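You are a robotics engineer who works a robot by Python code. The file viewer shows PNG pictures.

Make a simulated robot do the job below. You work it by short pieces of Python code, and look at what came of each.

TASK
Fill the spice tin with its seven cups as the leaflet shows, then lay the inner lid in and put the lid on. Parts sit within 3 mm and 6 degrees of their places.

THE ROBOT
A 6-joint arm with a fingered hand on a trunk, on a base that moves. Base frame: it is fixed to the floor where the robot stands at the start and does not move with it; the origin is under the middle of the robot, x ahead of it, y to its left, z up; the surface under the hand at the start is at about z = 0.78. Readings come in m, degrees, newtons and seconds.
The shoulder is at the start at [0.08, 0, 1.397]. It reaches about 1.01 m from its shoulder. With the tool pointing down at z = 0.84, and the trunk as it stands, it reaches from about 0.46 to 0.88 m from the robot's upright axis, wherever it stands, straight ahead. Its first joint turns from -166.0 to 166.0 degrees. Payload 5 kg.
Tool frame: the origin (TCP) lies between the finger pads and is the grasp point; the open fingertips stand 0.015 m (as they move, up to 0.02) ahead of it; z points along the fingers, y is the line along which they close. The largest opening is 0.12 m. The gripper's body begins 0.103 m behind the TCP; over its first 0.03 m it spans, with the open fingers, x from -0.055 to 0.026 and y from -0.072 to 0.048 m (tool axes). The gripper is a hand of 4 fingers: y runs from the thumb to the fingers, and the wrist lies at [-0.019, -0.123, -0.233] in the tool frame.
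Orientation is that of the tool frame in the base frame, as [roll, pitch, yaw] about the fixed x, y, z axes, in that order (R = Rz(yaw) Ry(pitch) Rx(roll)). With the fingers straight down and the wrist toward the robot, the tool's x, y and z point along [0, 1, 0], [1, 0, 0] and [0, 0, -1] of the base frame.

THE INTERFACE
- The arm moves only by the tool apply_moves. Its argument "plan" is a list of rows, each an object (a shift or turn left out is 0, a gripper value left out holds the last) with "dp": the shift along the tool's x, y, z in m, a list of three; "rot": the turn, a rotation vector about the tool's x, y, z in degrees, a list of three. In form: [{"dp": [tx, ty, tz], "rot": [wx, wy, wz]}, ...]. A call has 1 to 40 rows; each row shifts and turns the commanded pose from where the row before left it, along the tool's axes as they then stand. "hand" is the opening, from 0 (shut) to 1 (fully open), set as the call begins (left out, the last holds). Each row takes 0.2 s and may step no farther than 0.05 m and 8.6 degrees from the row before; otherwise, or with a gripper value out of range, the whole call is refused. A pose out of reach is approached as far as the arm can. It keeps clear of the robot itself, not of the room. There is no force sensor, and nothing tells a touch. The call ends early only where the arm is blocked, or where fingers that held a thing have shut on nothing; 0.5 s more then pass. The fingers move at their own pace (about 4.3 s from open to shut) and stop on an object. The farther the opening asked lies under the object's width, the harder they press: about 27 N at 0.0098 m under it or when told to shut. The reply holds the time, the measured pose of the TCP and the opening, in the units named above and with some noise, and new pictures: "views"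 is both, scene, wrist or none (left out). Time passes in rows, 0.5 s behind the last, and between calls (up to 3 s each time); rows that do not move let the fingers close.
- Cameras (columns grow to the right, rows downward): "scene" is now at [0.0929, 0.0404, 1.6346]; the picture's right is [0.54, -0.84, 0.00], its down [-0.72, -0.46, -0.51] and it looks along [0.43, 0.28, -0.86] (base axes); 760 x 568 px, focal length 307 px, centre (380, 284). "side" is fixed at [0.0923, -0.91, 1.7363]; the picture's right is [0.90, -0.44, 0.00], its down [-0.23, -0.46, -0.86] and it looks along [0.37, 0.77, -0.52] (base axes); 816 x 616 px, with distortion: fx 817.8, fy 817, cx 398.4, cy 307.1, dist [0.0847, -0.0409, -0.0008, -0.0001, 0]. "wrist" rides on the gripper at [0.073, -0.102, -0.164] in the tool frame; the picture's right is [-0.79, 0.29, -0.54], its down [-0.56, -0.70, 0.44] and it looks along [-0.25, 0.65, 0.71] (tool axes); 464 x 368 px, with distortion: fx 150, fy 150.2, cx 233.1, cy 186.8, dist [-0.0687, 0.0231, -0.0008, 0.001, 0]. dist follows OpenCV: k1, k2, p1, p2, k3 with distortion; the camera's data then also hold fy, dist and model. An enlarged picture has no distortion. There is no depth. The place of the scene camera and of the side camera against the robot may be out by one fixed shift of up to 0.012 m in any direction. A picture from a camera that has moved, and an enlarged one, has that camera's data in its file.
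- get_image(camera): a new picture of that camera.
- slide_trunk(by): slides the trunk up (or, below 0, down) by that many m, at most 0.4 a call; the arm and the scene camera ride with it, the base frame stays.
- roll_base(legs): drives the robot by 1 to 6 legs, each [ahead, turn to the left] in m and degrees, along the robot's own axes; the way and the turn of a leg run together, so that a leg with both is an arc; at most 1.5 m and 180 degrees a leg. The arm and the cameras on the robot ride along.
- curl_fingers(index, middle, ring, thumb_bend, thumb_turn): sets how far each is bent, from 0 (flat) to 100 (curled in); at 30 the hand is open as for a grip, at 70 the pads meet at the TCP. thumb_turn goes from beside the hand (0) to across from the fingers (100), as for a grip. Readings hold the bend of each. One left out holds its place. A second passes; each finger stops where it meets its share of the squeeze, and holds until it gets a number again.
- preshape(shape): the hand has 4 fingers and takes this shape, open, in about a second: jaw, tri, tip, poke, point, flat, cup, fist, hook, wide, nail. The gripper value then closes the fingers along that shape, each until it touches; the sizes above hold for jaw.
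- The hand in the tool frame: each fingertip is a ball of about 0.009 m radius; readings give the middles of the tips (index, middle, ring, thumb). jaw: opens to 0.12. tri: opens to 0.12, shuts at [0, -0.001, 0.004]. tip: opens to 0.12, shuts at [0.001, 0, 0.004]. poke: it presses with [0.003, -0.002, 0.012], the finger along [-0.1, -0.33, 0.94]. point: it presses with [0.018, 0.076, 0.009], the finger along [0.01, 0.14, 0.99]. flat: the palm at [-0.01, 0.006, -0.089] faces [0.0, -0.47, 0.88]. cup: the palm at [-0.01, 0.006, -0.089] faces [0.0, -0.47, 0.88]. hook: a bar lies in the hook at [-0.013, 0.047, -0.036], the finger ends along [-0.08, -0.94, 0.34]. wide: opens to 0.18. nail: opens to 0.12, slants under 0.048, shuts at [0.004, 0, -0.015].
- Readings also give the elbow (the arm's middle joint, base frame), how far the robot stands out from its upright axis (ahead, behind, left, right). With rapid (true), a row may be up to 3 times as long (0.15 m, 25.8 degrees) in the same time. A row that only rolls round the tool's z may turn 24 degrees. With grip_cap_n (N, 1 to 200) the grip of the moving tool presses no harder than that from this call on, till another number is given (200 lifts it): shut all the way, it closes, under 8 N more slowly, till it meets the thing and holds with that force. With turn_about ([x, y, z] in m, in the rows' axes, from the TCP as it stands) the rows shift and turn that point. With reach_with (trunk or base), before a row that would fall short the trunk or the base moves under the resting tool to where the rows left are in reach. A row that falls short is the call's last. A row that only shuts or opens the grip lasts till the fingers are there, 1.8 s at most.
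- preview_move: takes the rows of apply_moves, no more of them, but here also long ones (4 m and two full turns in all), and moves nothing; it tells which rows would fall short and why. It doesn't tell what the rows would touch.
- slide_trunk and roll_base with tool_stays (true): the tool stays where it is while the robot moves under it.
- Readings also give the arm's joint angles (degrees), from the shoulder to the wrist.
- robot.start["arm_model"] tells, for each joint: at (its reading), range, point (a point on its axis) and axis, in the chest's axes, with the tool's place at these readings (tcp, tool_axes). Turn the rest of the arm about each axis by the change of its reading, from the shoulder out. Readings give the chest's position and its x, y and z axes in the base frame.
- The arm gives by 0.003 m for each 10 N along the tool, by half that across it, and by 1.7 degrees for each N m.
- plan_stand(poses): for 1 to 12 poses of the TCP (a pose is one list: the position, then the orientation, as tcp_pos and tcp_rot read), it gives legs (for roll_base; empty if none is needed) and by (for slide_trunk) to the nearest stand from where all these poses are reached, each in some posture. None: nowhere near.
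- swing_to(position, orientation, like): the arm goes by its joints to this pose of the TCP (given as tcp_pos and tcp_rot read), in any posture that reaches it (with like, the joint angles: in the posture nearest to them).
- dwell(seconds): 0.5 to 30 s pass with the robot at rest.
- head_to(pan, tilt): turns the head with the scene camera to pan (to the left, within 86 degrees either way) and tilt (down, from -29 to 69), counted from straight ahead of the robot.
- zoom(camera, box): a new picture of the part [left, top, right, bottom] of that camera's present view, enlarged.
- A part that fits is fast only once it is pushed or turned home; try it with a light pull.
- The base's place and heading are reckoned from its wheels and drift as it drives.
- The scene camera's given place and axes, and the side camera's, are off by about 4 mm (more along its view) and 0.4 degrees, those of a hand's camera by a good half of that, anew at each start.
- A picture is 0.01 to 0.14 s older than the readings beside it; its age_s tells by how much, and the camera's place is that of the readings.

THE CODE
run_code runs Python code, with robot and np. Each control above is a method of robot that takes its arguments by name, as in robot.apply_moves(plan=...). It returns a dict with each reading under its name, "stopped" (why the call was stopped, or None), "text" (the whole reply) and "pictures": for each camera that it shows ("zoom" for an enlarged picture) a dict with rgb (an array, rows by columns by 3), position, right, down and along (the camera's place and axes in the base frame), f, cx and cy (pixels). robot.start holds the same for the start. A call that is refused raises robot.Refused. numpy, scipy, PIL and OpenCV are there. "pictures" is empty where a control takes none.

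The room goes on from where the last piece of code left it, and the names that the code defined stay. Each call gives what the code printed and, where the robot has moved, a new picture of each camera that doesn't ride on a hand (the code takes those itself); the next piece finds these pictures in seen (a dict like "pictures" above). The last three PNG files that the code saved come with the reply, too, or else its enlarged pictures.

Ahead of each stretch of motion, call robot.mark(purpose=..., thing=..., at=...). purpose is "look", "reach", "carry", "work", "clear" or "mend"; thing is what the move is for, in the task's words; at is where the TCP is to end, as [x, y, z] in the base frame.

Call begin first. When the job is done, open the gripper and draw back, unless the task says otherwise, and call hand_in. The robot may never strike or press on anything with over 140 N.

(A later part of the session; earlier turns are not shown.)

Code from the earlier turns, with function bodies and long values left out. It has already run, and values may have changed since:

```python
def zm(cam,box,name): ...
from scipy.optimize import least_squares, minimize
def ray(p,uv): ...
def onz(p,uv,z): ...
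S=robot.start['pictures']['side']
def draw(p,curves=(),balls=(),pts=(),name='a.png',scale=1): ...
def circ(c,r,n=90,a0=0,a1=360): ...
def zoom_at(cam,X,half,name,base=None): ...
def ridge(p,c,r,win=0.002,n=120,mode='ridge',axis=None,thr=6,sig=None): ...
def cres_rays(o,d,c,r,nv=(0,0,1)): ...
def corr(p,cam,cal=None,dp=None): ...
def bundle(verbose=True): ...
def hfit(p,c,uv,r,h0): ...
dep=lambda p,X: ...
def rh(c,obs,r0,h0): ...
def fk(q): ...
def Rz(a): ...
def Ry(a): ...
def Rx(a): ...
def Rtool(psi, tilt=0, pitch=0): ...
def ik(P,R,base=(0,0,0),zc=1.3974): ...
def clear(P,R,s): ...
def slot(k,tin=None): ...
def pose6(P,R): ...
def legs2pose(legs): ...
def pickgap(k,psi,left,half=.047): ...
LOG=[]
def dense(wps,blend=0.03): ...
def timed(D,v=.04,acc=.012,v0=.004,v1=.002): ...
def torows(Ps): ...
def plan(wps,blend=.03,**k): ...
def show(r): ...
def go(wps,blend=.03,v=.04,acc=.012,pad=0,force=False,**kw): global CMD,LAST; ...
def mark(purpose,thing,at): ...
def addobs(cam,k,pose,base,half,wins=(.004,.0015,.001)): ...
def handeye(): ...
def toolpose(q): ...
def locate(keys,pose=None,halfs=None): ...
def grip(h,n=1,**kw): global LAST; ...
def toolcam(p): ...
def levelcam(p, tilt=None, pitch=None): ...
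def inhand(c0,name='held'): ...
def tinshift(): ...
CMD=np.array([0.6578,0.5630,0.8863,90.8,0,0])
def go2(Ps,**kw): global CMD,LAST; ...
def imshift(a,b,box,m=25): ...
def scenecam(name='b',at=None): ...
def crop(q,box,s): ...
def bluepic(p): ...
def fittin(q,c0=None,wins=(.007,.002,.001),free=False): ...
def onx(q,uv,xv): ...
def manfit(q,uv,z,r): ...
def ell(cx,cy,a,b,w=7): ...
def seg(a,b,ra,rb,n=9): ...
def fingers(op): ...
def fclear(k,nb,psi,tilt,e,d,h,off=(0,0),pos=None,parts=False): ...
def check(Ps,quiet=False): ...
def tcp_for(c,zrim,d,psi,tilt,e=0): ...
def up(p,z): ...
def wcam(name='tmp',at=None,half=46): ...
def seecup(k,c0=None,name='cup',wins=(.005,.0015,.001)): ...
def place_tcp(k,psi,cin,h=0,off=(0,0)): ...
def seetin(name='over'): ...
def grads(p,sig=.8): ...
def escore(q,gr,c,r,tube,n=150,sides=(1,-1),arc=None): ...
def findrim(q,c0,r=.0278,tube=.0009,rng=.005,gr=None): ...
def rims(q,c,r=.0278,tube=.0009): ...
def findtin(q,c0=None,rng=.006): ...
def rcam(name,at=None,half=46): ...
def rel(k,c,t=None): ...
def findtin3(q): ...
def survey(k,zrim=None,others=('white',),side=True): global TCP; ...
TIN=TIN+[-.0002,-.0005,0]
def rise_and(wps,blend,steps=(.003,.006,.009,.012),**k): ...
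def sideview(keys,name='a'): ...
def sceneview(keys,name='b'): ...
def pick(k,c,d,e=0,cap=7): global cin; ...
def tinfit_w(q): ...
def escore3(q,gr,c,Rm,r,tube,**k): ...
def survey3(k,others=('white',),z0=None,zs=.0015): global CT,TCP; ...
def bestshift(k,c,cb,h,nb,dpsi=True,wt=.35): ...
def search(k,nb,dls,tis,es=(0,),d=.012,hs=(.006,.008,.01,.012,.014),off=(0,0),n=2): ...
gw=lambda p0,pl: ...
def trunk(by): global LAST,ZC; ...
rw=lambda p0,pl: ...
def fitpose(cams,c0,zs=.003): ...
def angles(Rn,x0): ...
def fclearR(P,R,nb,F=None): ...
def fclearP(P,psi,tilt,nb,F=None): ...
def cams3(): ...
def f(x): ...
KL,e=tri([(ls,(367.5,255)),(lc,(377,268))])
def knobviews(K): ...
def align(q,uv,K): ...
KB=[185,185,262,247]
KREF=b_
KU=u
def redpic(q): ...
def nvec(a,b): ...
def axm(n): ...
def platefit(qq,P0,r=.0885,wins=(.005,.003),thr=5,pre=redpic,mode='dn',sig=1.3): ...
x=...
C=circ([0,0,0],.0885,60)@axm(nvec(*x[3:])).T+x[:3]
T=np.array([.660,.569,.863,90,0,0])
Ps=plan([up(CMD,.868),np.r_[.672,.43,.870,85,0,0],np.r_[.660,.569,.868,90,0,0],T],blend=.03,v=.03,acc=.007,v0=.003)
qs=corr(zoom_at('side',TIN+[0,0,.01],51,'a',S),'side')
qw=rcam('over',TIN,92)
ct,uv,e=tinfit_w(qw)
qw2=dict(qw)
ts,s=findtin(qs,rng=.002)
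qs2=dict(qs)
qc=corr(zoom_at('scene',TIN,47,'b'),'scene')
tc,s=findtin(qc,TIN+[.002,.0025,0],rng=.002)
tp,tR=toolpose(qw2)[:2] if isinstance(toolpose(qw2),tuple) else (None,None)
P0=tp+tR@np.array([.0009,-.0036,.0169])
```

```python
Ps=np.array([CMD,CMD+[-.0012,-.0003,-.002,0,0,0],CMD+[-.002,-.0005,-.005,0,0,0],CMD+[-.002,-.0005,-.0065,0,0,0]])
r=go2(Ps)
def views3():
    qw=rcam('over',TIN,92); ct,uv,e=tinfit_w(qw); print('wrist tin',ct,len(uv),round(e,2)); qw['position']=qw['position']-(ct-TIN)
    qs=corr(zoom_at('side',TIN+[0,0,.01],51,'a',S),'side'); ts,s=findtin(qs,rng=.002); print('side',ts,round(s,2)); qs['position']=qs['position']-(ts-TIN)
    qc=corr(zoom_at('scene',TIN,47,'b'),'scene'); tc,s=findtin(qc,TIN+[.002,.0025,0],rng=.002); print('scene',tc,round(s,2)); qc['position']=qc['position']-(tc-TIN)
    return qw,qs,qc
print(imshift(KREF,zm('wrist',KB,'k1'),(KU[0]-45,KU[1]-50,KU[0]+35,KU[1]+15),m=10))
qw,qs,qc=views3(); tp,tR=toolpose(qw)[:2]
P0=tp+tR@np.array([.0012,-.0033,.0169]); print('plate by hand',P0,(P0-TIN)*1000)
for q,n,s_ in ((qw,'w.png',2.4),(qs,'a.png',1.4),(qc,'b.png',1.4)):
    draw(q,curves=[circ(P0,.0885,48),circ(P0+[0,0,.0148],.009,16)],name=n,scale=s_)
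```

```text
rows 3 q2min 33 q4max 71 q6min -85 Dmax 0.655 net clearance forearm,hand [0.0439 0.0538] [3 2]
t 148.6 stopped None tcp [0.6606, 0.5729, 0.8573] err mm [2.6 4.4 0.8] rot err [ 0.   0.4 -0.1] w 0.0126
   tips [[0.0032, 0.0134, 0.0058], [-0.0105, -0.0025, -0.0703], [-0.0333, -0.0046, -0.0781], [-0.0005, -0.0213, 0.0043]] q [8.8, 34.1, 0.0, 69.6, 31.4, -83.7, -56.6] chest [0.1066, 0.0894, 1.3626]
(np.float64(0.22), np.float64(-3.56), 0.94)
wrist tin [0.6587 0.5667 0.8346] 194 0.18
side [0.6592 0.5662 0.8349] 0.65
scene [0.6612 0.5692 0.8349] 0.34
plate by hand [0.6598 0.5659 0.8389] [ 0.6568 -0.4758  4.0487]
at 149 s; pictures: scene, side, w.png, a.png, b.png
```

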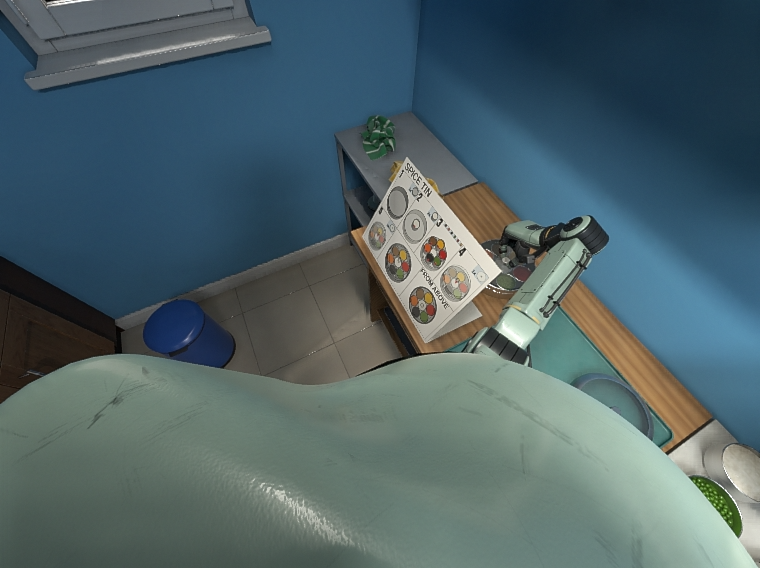

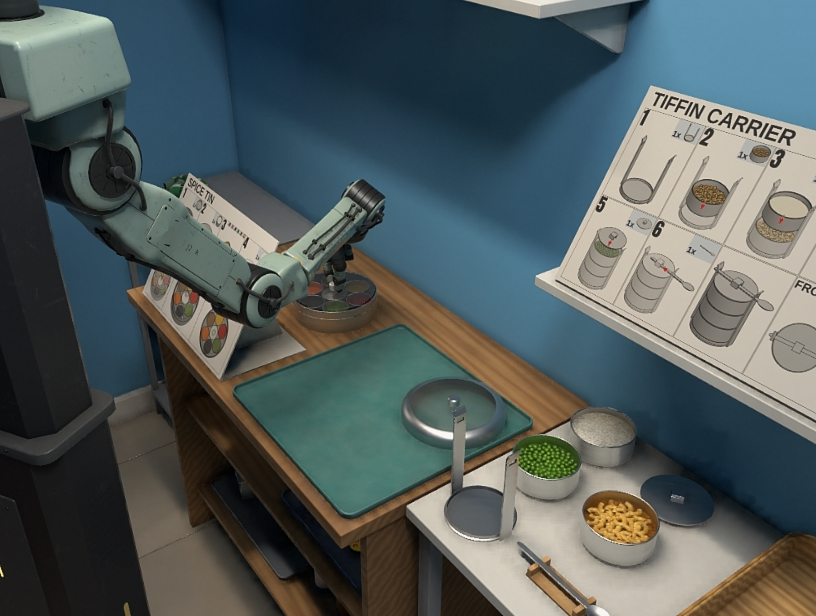

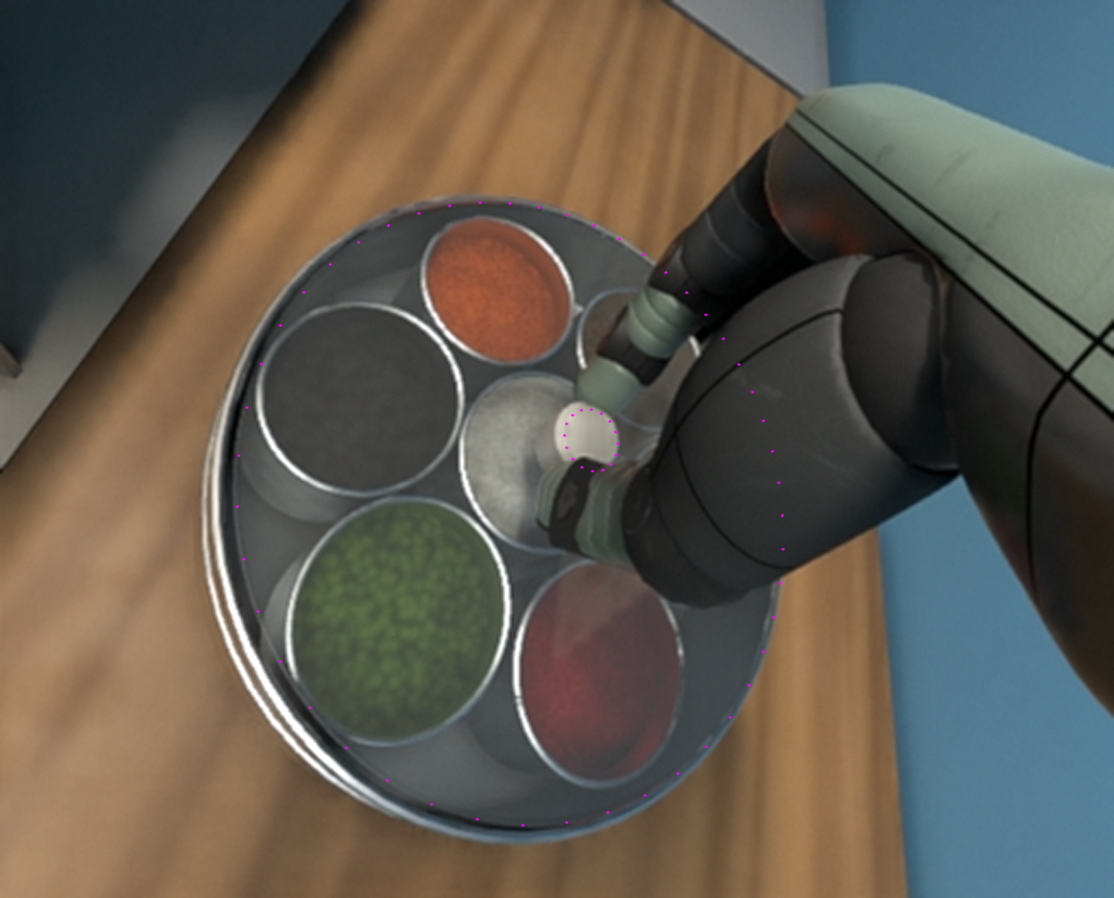

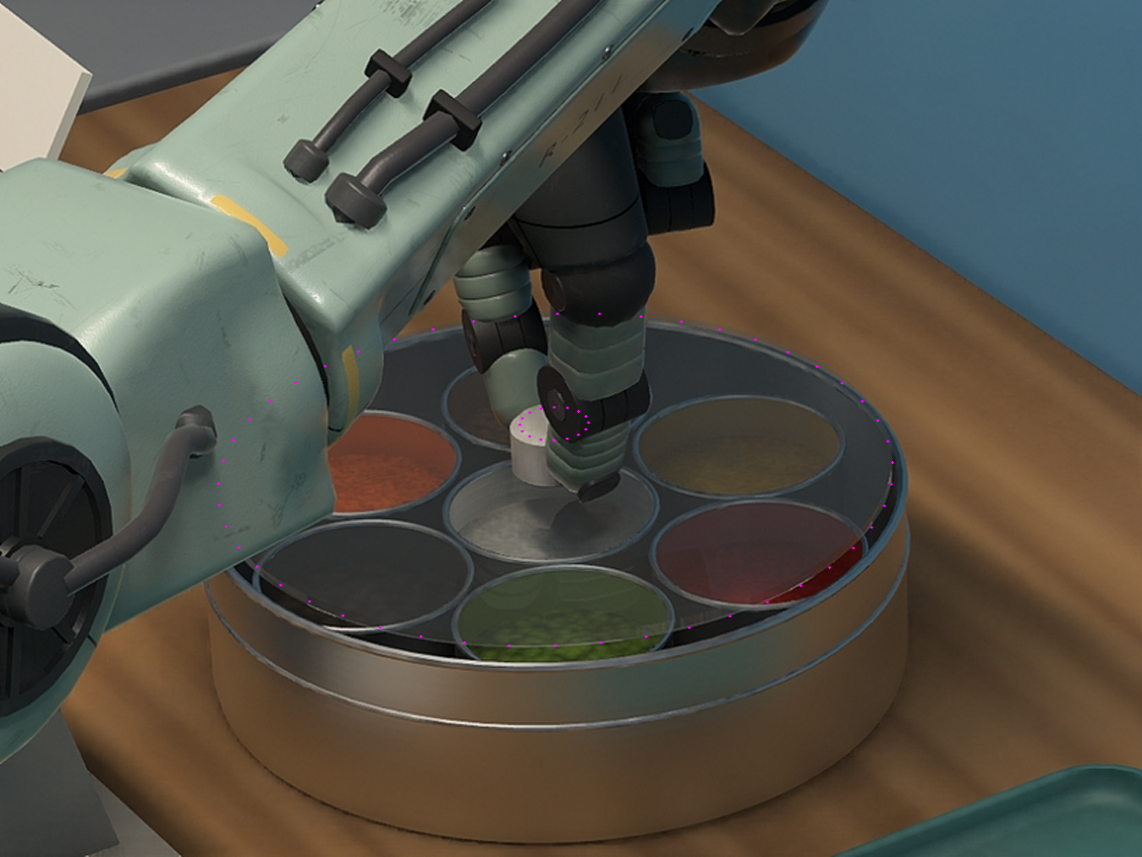

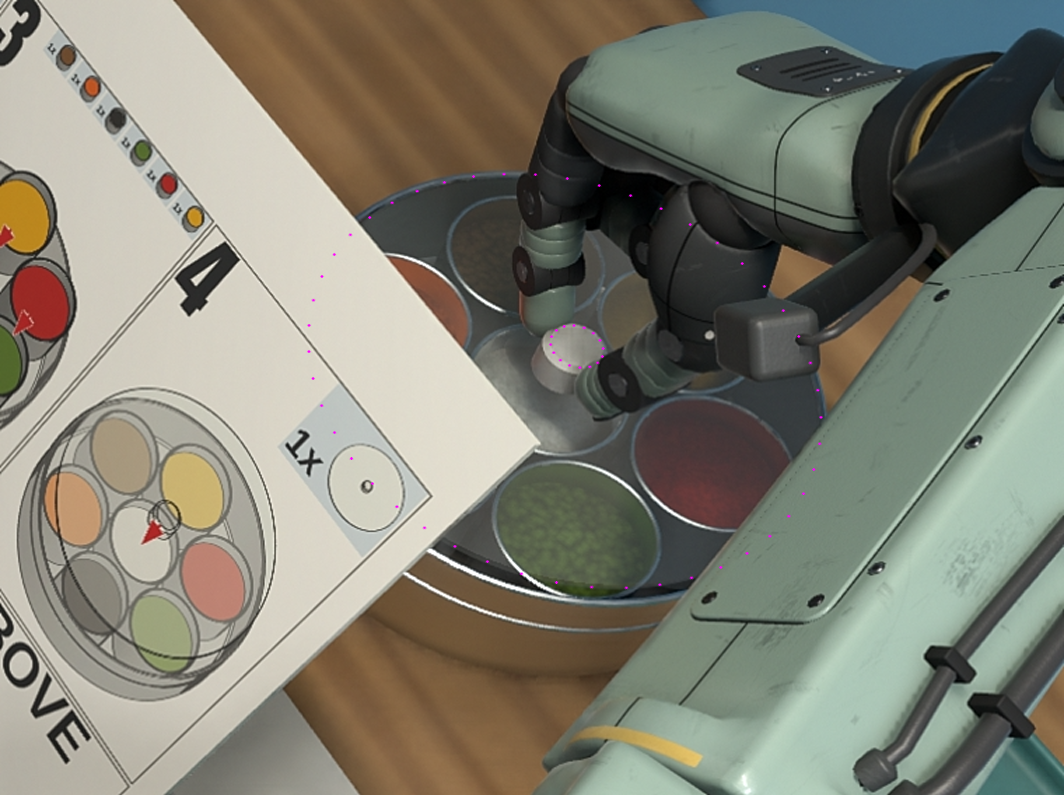

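```python
Ps=np.array([CMD+[-.0002*f,0,-.0092*f,0,0,0] for f in (0,.3,.62,.87,1)])
r=go2(Ps)
print(imshift(KREF,zm('wrist',KB,'k1'),(KU[0]-45,KU[1]-50,KU[0]+35,KU[1]+15),m=10))
qw,qs,qc=views3(); tp,tR=toolpose(qw)[:2]
P0=tp+tR@np.array([.0012,-.0033,.0169]); print('plate by hand',P0,(P0-TIN)*1000)
P1=np.r_[TIN[:2],.8296]
for q,n,s_ in ((qw,'w.png',2.4),(qs,'a.png',1.4),(qc,'b.png',1.4)):
    draw(q,curves=[circ(P1,.0885,48),circ(P1+[0,0,.0145],.009,16)],name=n,scale=s_)
```

```text
rows 4 q2min 33 q4max 71 q6min -84 Dmax 0.658 net clearance forearm,hand [0.0436 0.0541] [4 0]
t 149.9 stopped None tcp [0.6593, 0.5721, 0.8482] err mm [1.5 3.6 0.9] rot err [ 0.   0.4 -0.1] w 0.0139
   tips [[0.0017, 0.0127, 0.0051], [-0.0105, -0.0025, -0.0703], [-0.0333, -0.0046, -0.0781], [-0.0005, -0.0213, 0.0043]] q [8.7, 33.9, 0.0, 68.5, 31.5, -82.5, -57.2] chest [0.1063, 0.0892, 1.3627]
(np.float64(0.78), np.float64(-2.56), 0.94)
wrist tin [0.6586 0.566  0.8352] 196 0.18
side [0.6591 0.5661 0.8349] 0.62
scene [0.6607 0.569  0.8349] 0.35
plate by hand [0.659  0.5664 0.8308] [-0.1308  0.0341 -4.1115]
at 150 s; pictures: scene, side, w.png, a.png, b.png
```

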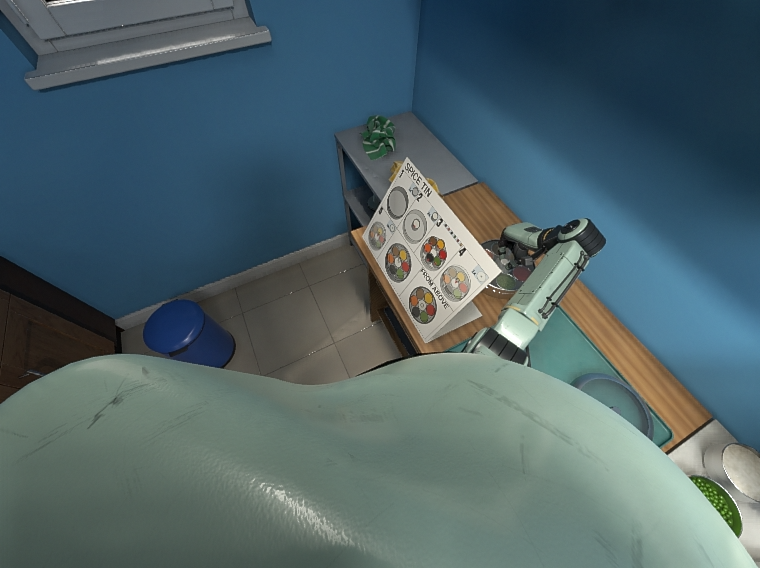

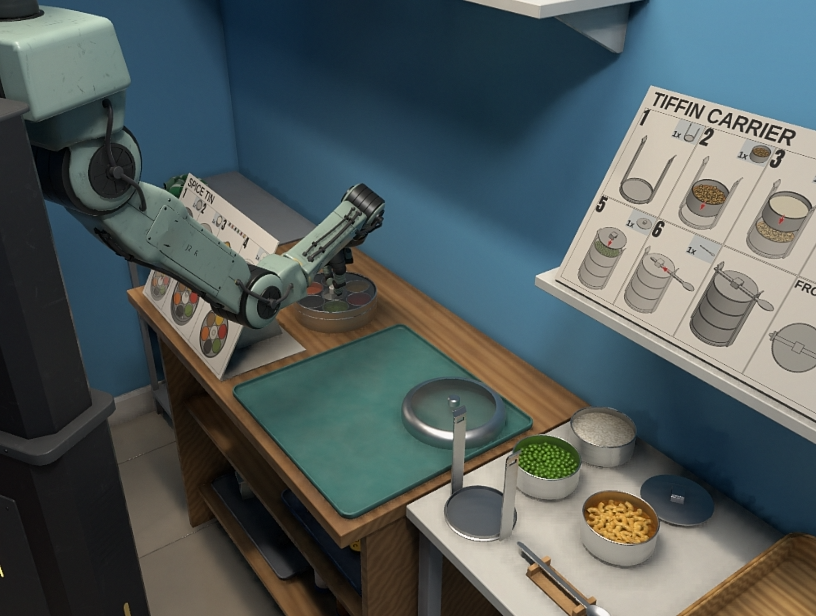

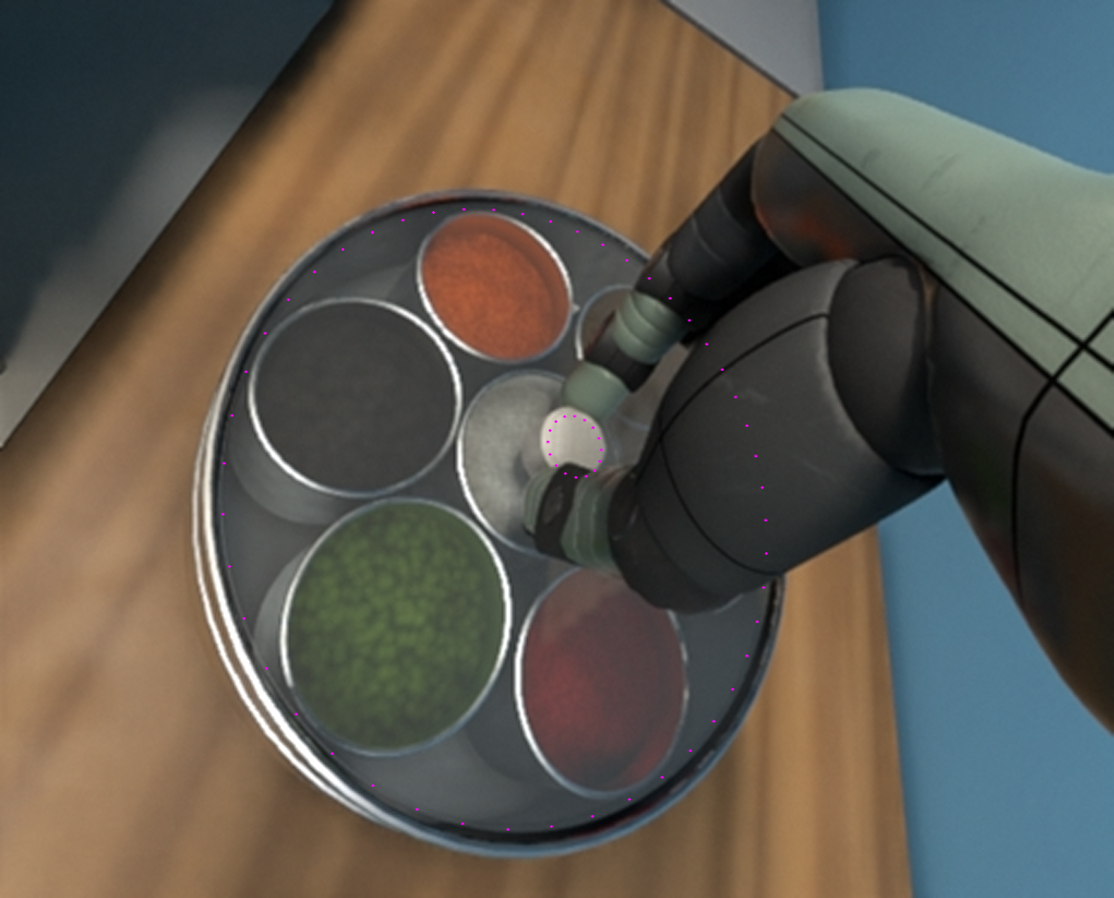

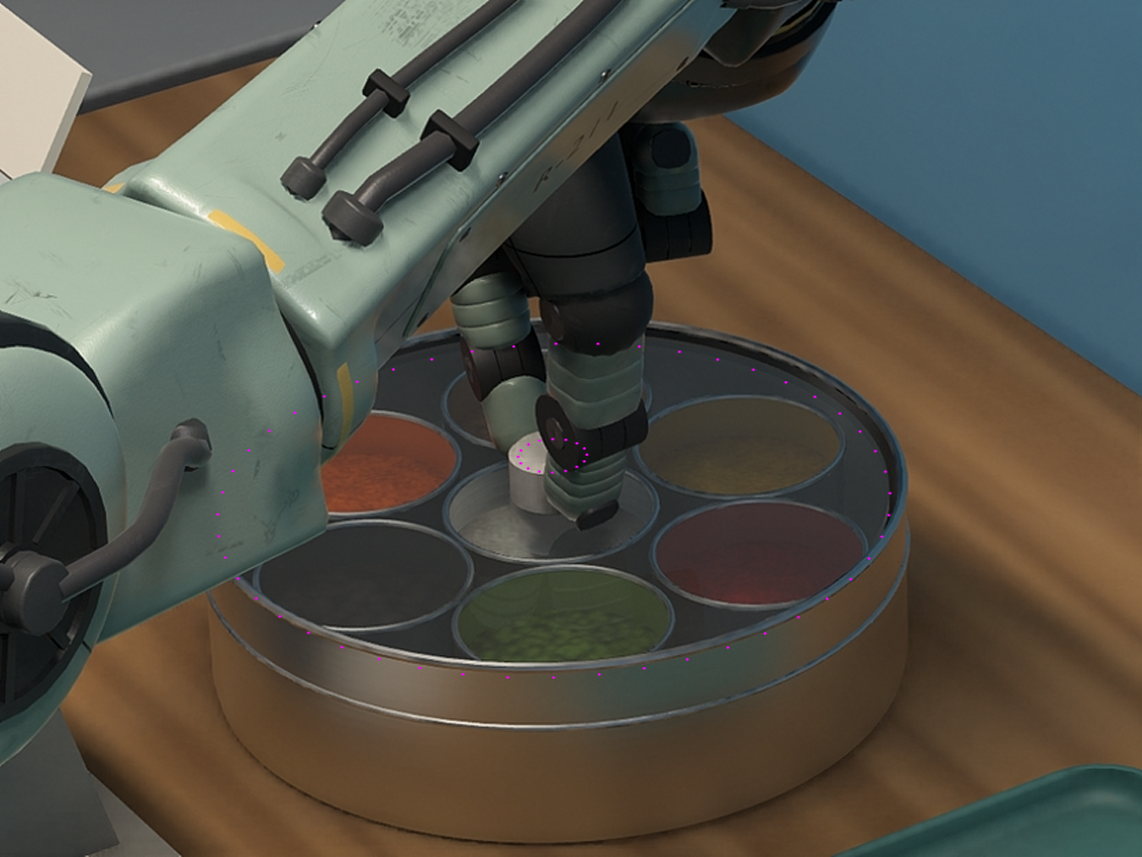

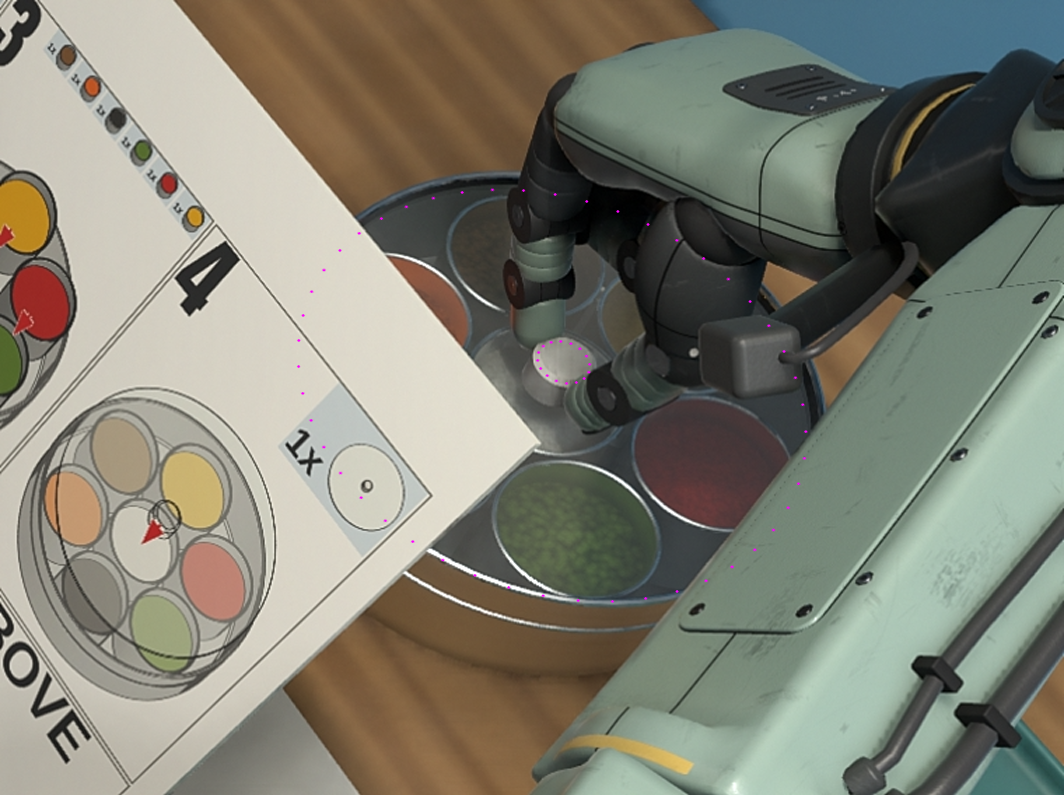

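```python
mark('clear','inner lid',up(CMD,.885))
r=grip(.032/.12)
qw,qs,qc=views3()
for q,n,s_ in ((qw,'w.png',2.4),(qs,'a.png',1.4),(qc,'b.png',1.4)):
    draw(q,curves=[circ(P1,.0885,48),circ(P1+[0,0,.0145],.009,16)],name=n,scale=s_)
```

```text
t 151.6 stopped None tcp [0.6594, 0.572, 0.8477] err mm [1.6 3.5 0.4] rot err [ 0.   0.4 -0.1] w 0.0348
   tips [[0.0007, 0.0261, 0.0042], [-0.0108, -0.0057, -0.0568], [-0.0337, -0.009, -0.0657], [0.0006, -0.0262, 0.004]] q [8.7, 33.9, 0.0, 68.4, 31.4, -82.5, -57.2] chest [0.1064, 0.0893, 1.3626]
   bend [58.0, 94.0, 95.0, 59.0, 100.0]
wrist tin [0.6586 0.5659 0.8352] 192 0.18
side [0.6592 0.566  0.8349] 0.61
scene [0.6605 0.5691 0.8349] 0.34
at 152 s; pictures: scene, side, w.png, a.png, b.png
```

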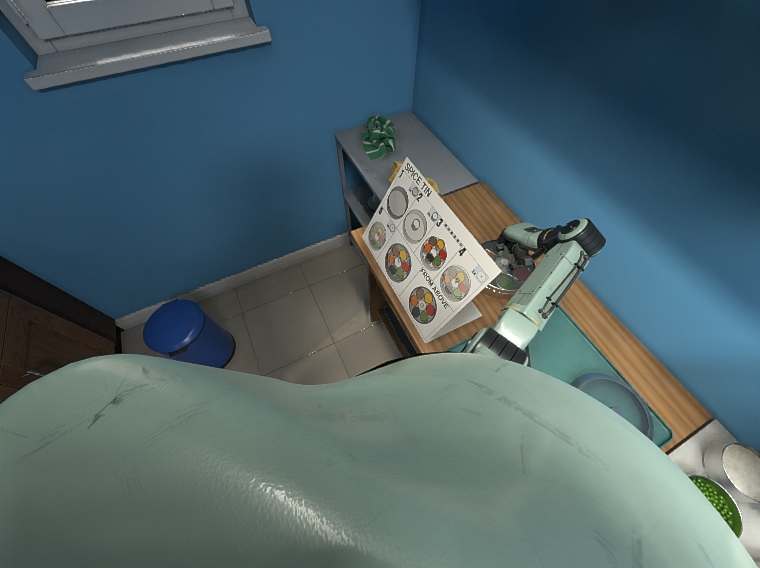

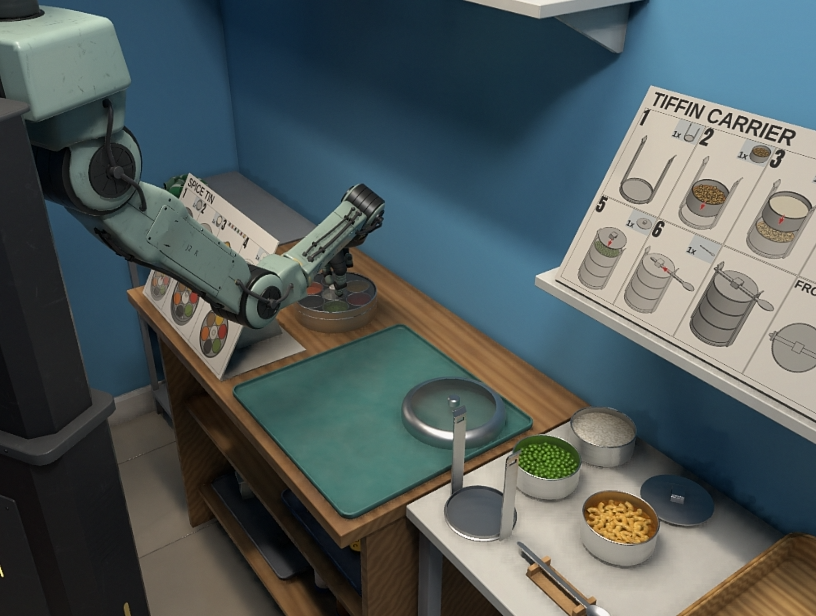

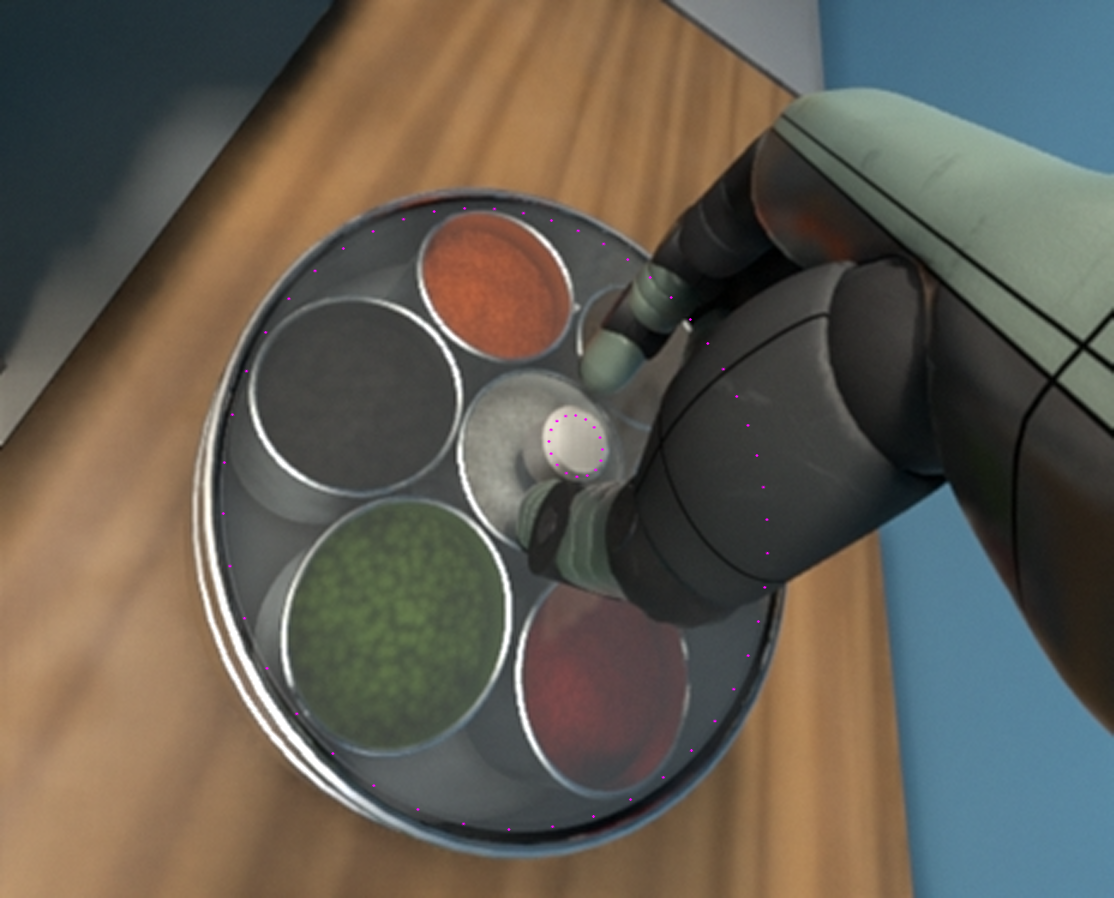

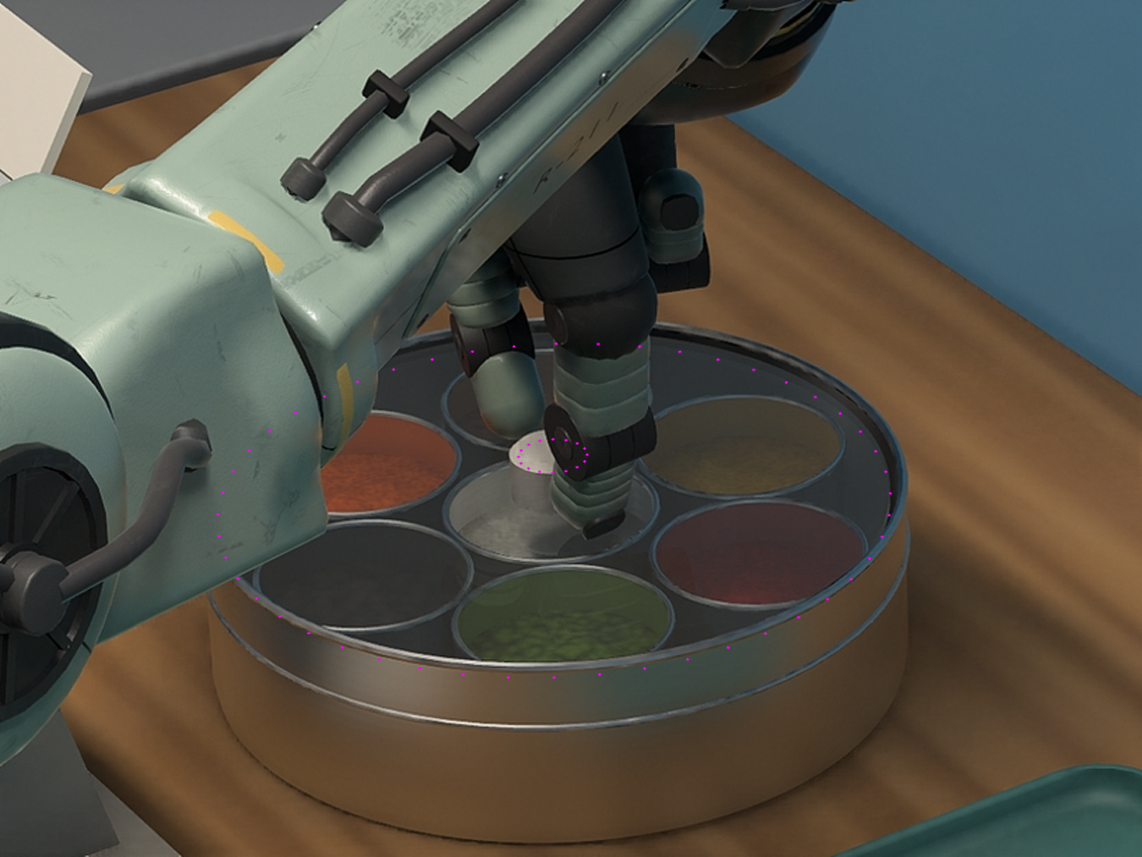

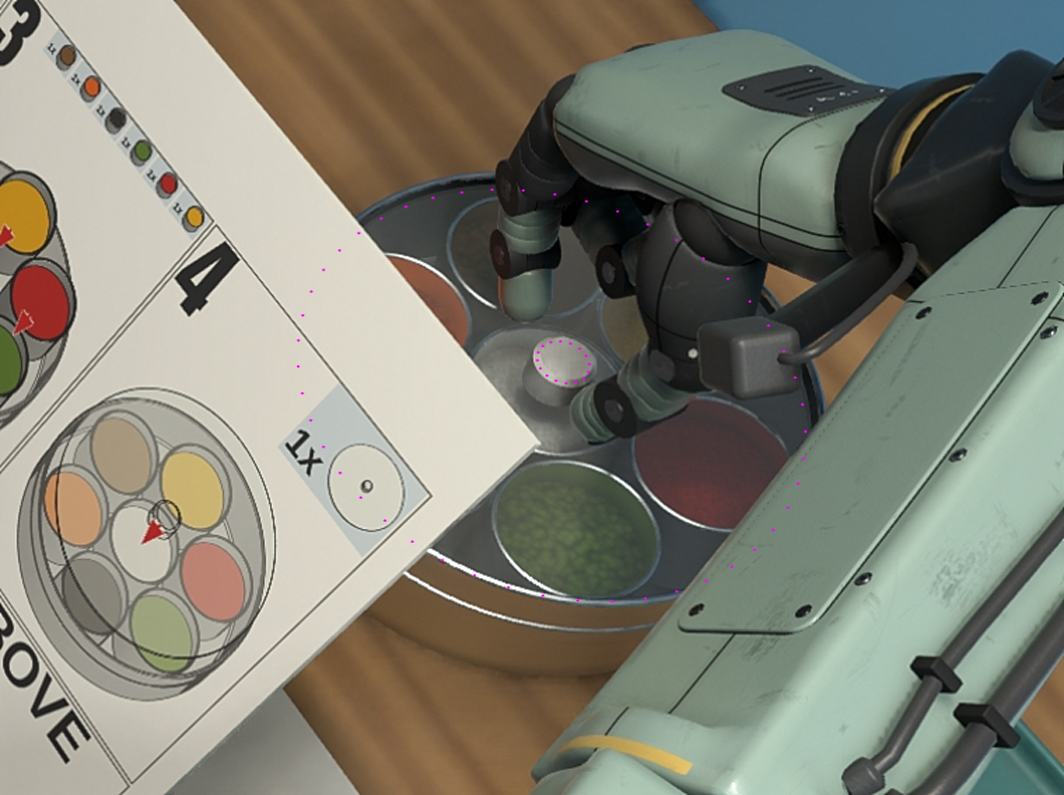

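```python
print(KL)
for psi in (30,40,50,60,70,80,90):
    print(psi); check(np.array([np.r_[KL+[0,0,.003],psi,0,0],np.r_[KL[:2],.885,psi,0,0]]))
print([ (c.round(4), np.round((np.array(r['tcp_pos'])-c[:3])*1000,1)) for c,r in LOG[-8:]])
```

```text
[0.7102 0.1209 0.8259]
30
  rows 1 q2min 12 q4max 105 q6min -91 Dmax 0.546 net clearance forearm,hand [0.0944 0.083 ] [0 0]
40
  rows 1 q2min 15 q4max 102 q6min -95 Dmax 0.561 net clearance forearm,hand [0.0827 0.0767] [0 0]
50
  rows 1 q2min 18 q4max 98 q6min -98 Dmax 0.578 net clearance forearm,hand [0.0737 0.074 ] [0 0]
60
  rows 1 q2min 21 q4max 93 q6min -102 Dmax 0.597 net clearance forearm,hand [0.0673 0.075 ] [0 0]
70
  rows 1 q2min 24 q4max 89 q6min -106 Dmax 0.615 net clearance forearm,hand [0.064  0.0771] [0 0]
80
  rows 1 q2min 27 q4max 84 q6min -111 Dmax 0.634 net clearance forearm,hand [0.0641 0.0614] [0 0]
90
  rows 1 q2min 30 q4max 79 q6min -114 Dmax 0.652 net clearance forearm,hand [0.0675 0.0493] [0 0]
[(array([ 0.5903,  0.5544,  0.8295, 99.8   , -8.8   , -0.1   ]), array([ 0.4,  3.3, -0.9])), (array([ 0.6765,  0.319 ,  0.84  , 80.    ,  0.    ,  0.    ]), array([-0.5,  1.3, -1.4])), (array([ 0.677 ,  0.3197,  0.8055, 80.    ,  0.    ,  0.    ]), array([0.6, 3.4, 0.9])), (array([ 0.6775,  0.3192,  0.8024, 80.    ,  0.    ,  0.    ]), array([2.1, 3.8, 2.2])), (array([ 0.6775,  0.3192,  0.8144, 80.    ,  0.    ,  0.    ]), array([1. , 4.6, 1.2])), (array([ 0.66 ,  0.569,  0.863, 90.   ,  0.   ,  0.   ]), array([2.9, 4.5, 1. ])), (array([ 0.658 ,  0.5685,  0.8565, 90.    ,  0.    ,  0.    ]), array([2.6, 4.4, 0.8])), (array([ 0.6578,  0.5685,  0.8473, 90.    ,  0.    ,  0.    ]), array([1.5, 3.6, 0.9]))]
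at 152 s; pictures: none, as the robot has not moved
```

```python
G=np.r_[KL[:2],KL[2]+.003,70,0,0]
mark('reach','lid',G)
Ps=rise_and([up(CMD,.892),np.r_[.685,.37,.895,82,0,0],up(G,.885),up(G,KL[2]+.020)],.03)
r=go2(Ps)
o=knobviews(KL)
```

```text
rows 20 q2min 24 q4max 93 q6min -106 Dmax 0.658 net clearance forearm,hand [0.0436 0.0528] [0 3]
t 156.1 stopped None tcp [0.7119, 0.126, 0.8468] err mm [1.7 5.1 0.9] rot err [-0.43  0.58  0.2 ] w 0.0344
   tips [[0.0007, 0.0261, 0.0042], [-0.0111, -0.0034, -0.056], [-0.0328, -0.0081, -0.0656], [0.0006, -0.0262, 0.004]] q [54.4, 24.8, 0.0, 83.8, 37.4, -102.1, -74.4] chest [0.1064, 0.0891, 1.3626]
at 156 s; pictures: scene, side, kw.png, ks.png, kc.png
```

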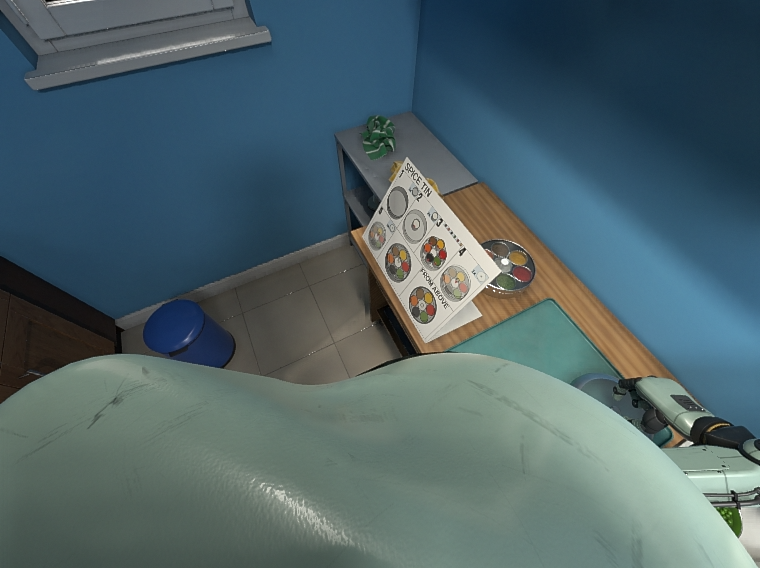

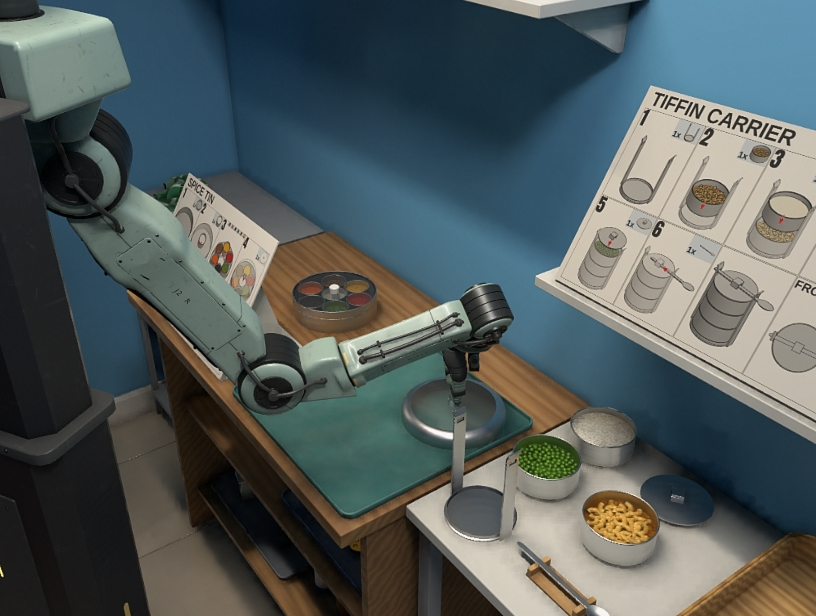

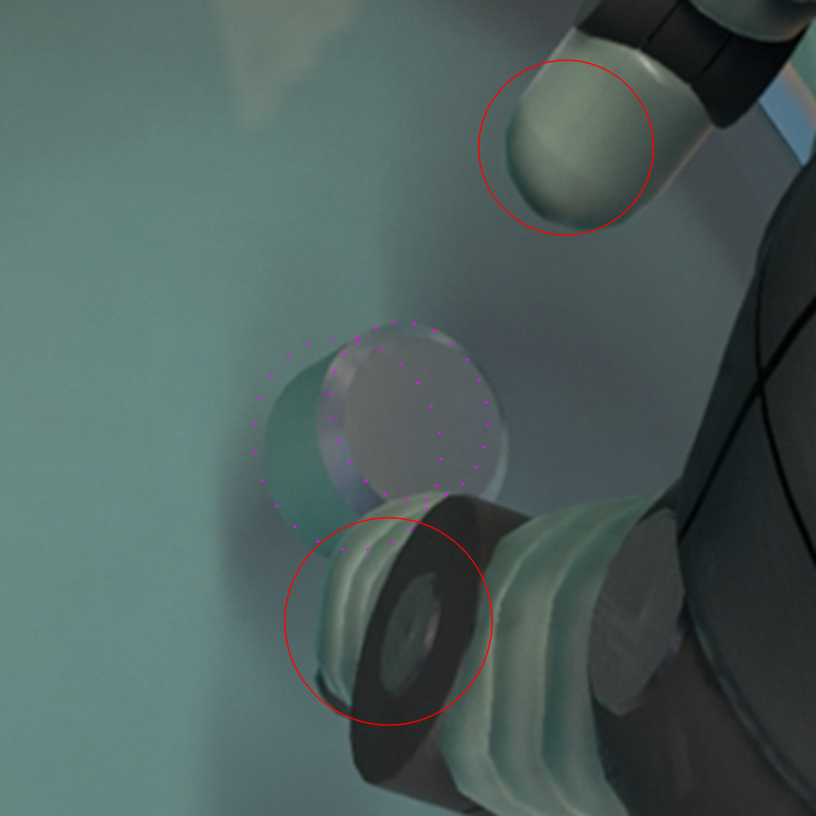

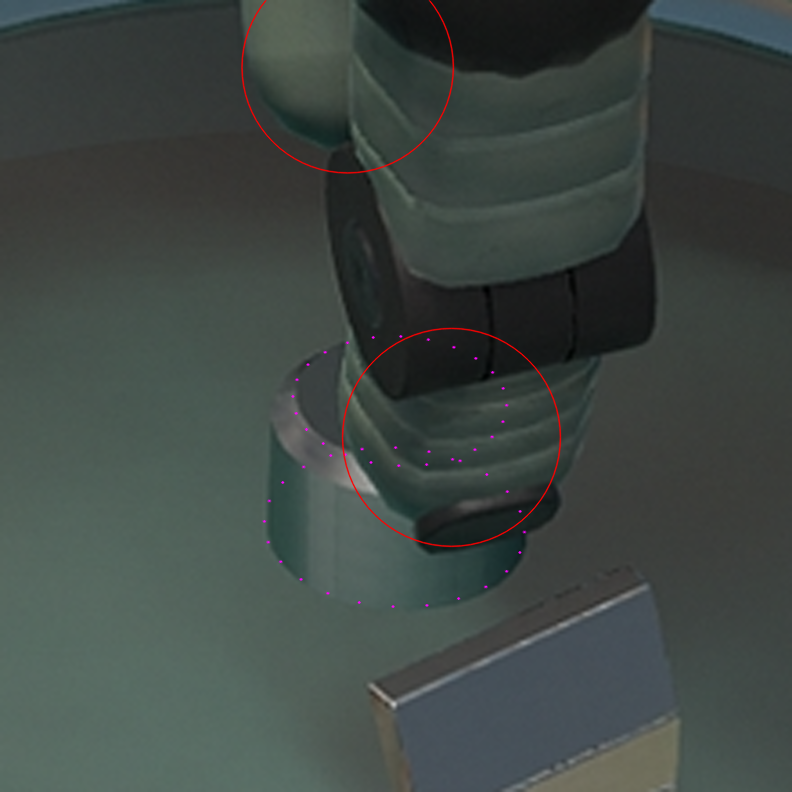

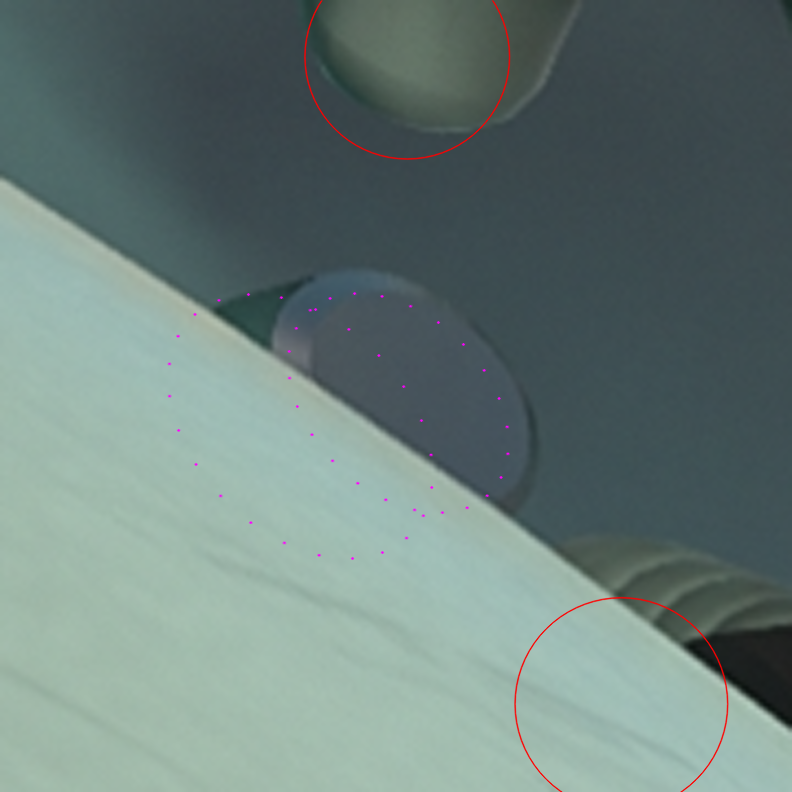

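```python
qk=o[0]; tp,tR=toolpose(qk)[:2]; print('tcp',tp)
for z in (.8249,.8259,.8269):
    X=onz(qk,np.array([[424,423.]]),z)[0]; print(X,(X-tp)@tR*1000)
qw=rcam('lw',KL-[0,0,.013],92)
x,uv=platefit([qw],KL-[0,0,.0128],r=.0774,wins=(.003,.0015),pre=lambda q:q,mode='edge',thr=2); print(x[:3],np.degrees(x[3:]),len(uv[0]))
draw(qw,curves=[circ(x[:3],.0774,40),circ(x[:3]-[0,0,.025],.0955,60)],pts=uv[0],name='w.png',scale=2.4)
SIN=corr(zoom_at('side',TIN+[0,0,.0],51,'sin',S),'side'); print(findtin(SIN,rng=.002))
CIN=corr(zoom_at('scene',TIN,47,'cin'),'scene')
```

```text
tcp [0.7126 0.1215 0.8461]
[0.7124 0.1202 0.8249] [-0.4005 -1.1041 21.1855]
[0.7119 0.1199 0.8259] [-0.0083 -1.6186 20.1929]
[0.7114 0.1195 0.8269] [ 0.3839 -2.1331 19.2002]
[0.711  0.1192 0.8137] [0.0118 0.156 ] 183
(array([0.6593, 0.5664, 0.8349]), np.float64(0.9130030786832265))
at 156 s; pictures: w.png, sin.png, cin.png
```

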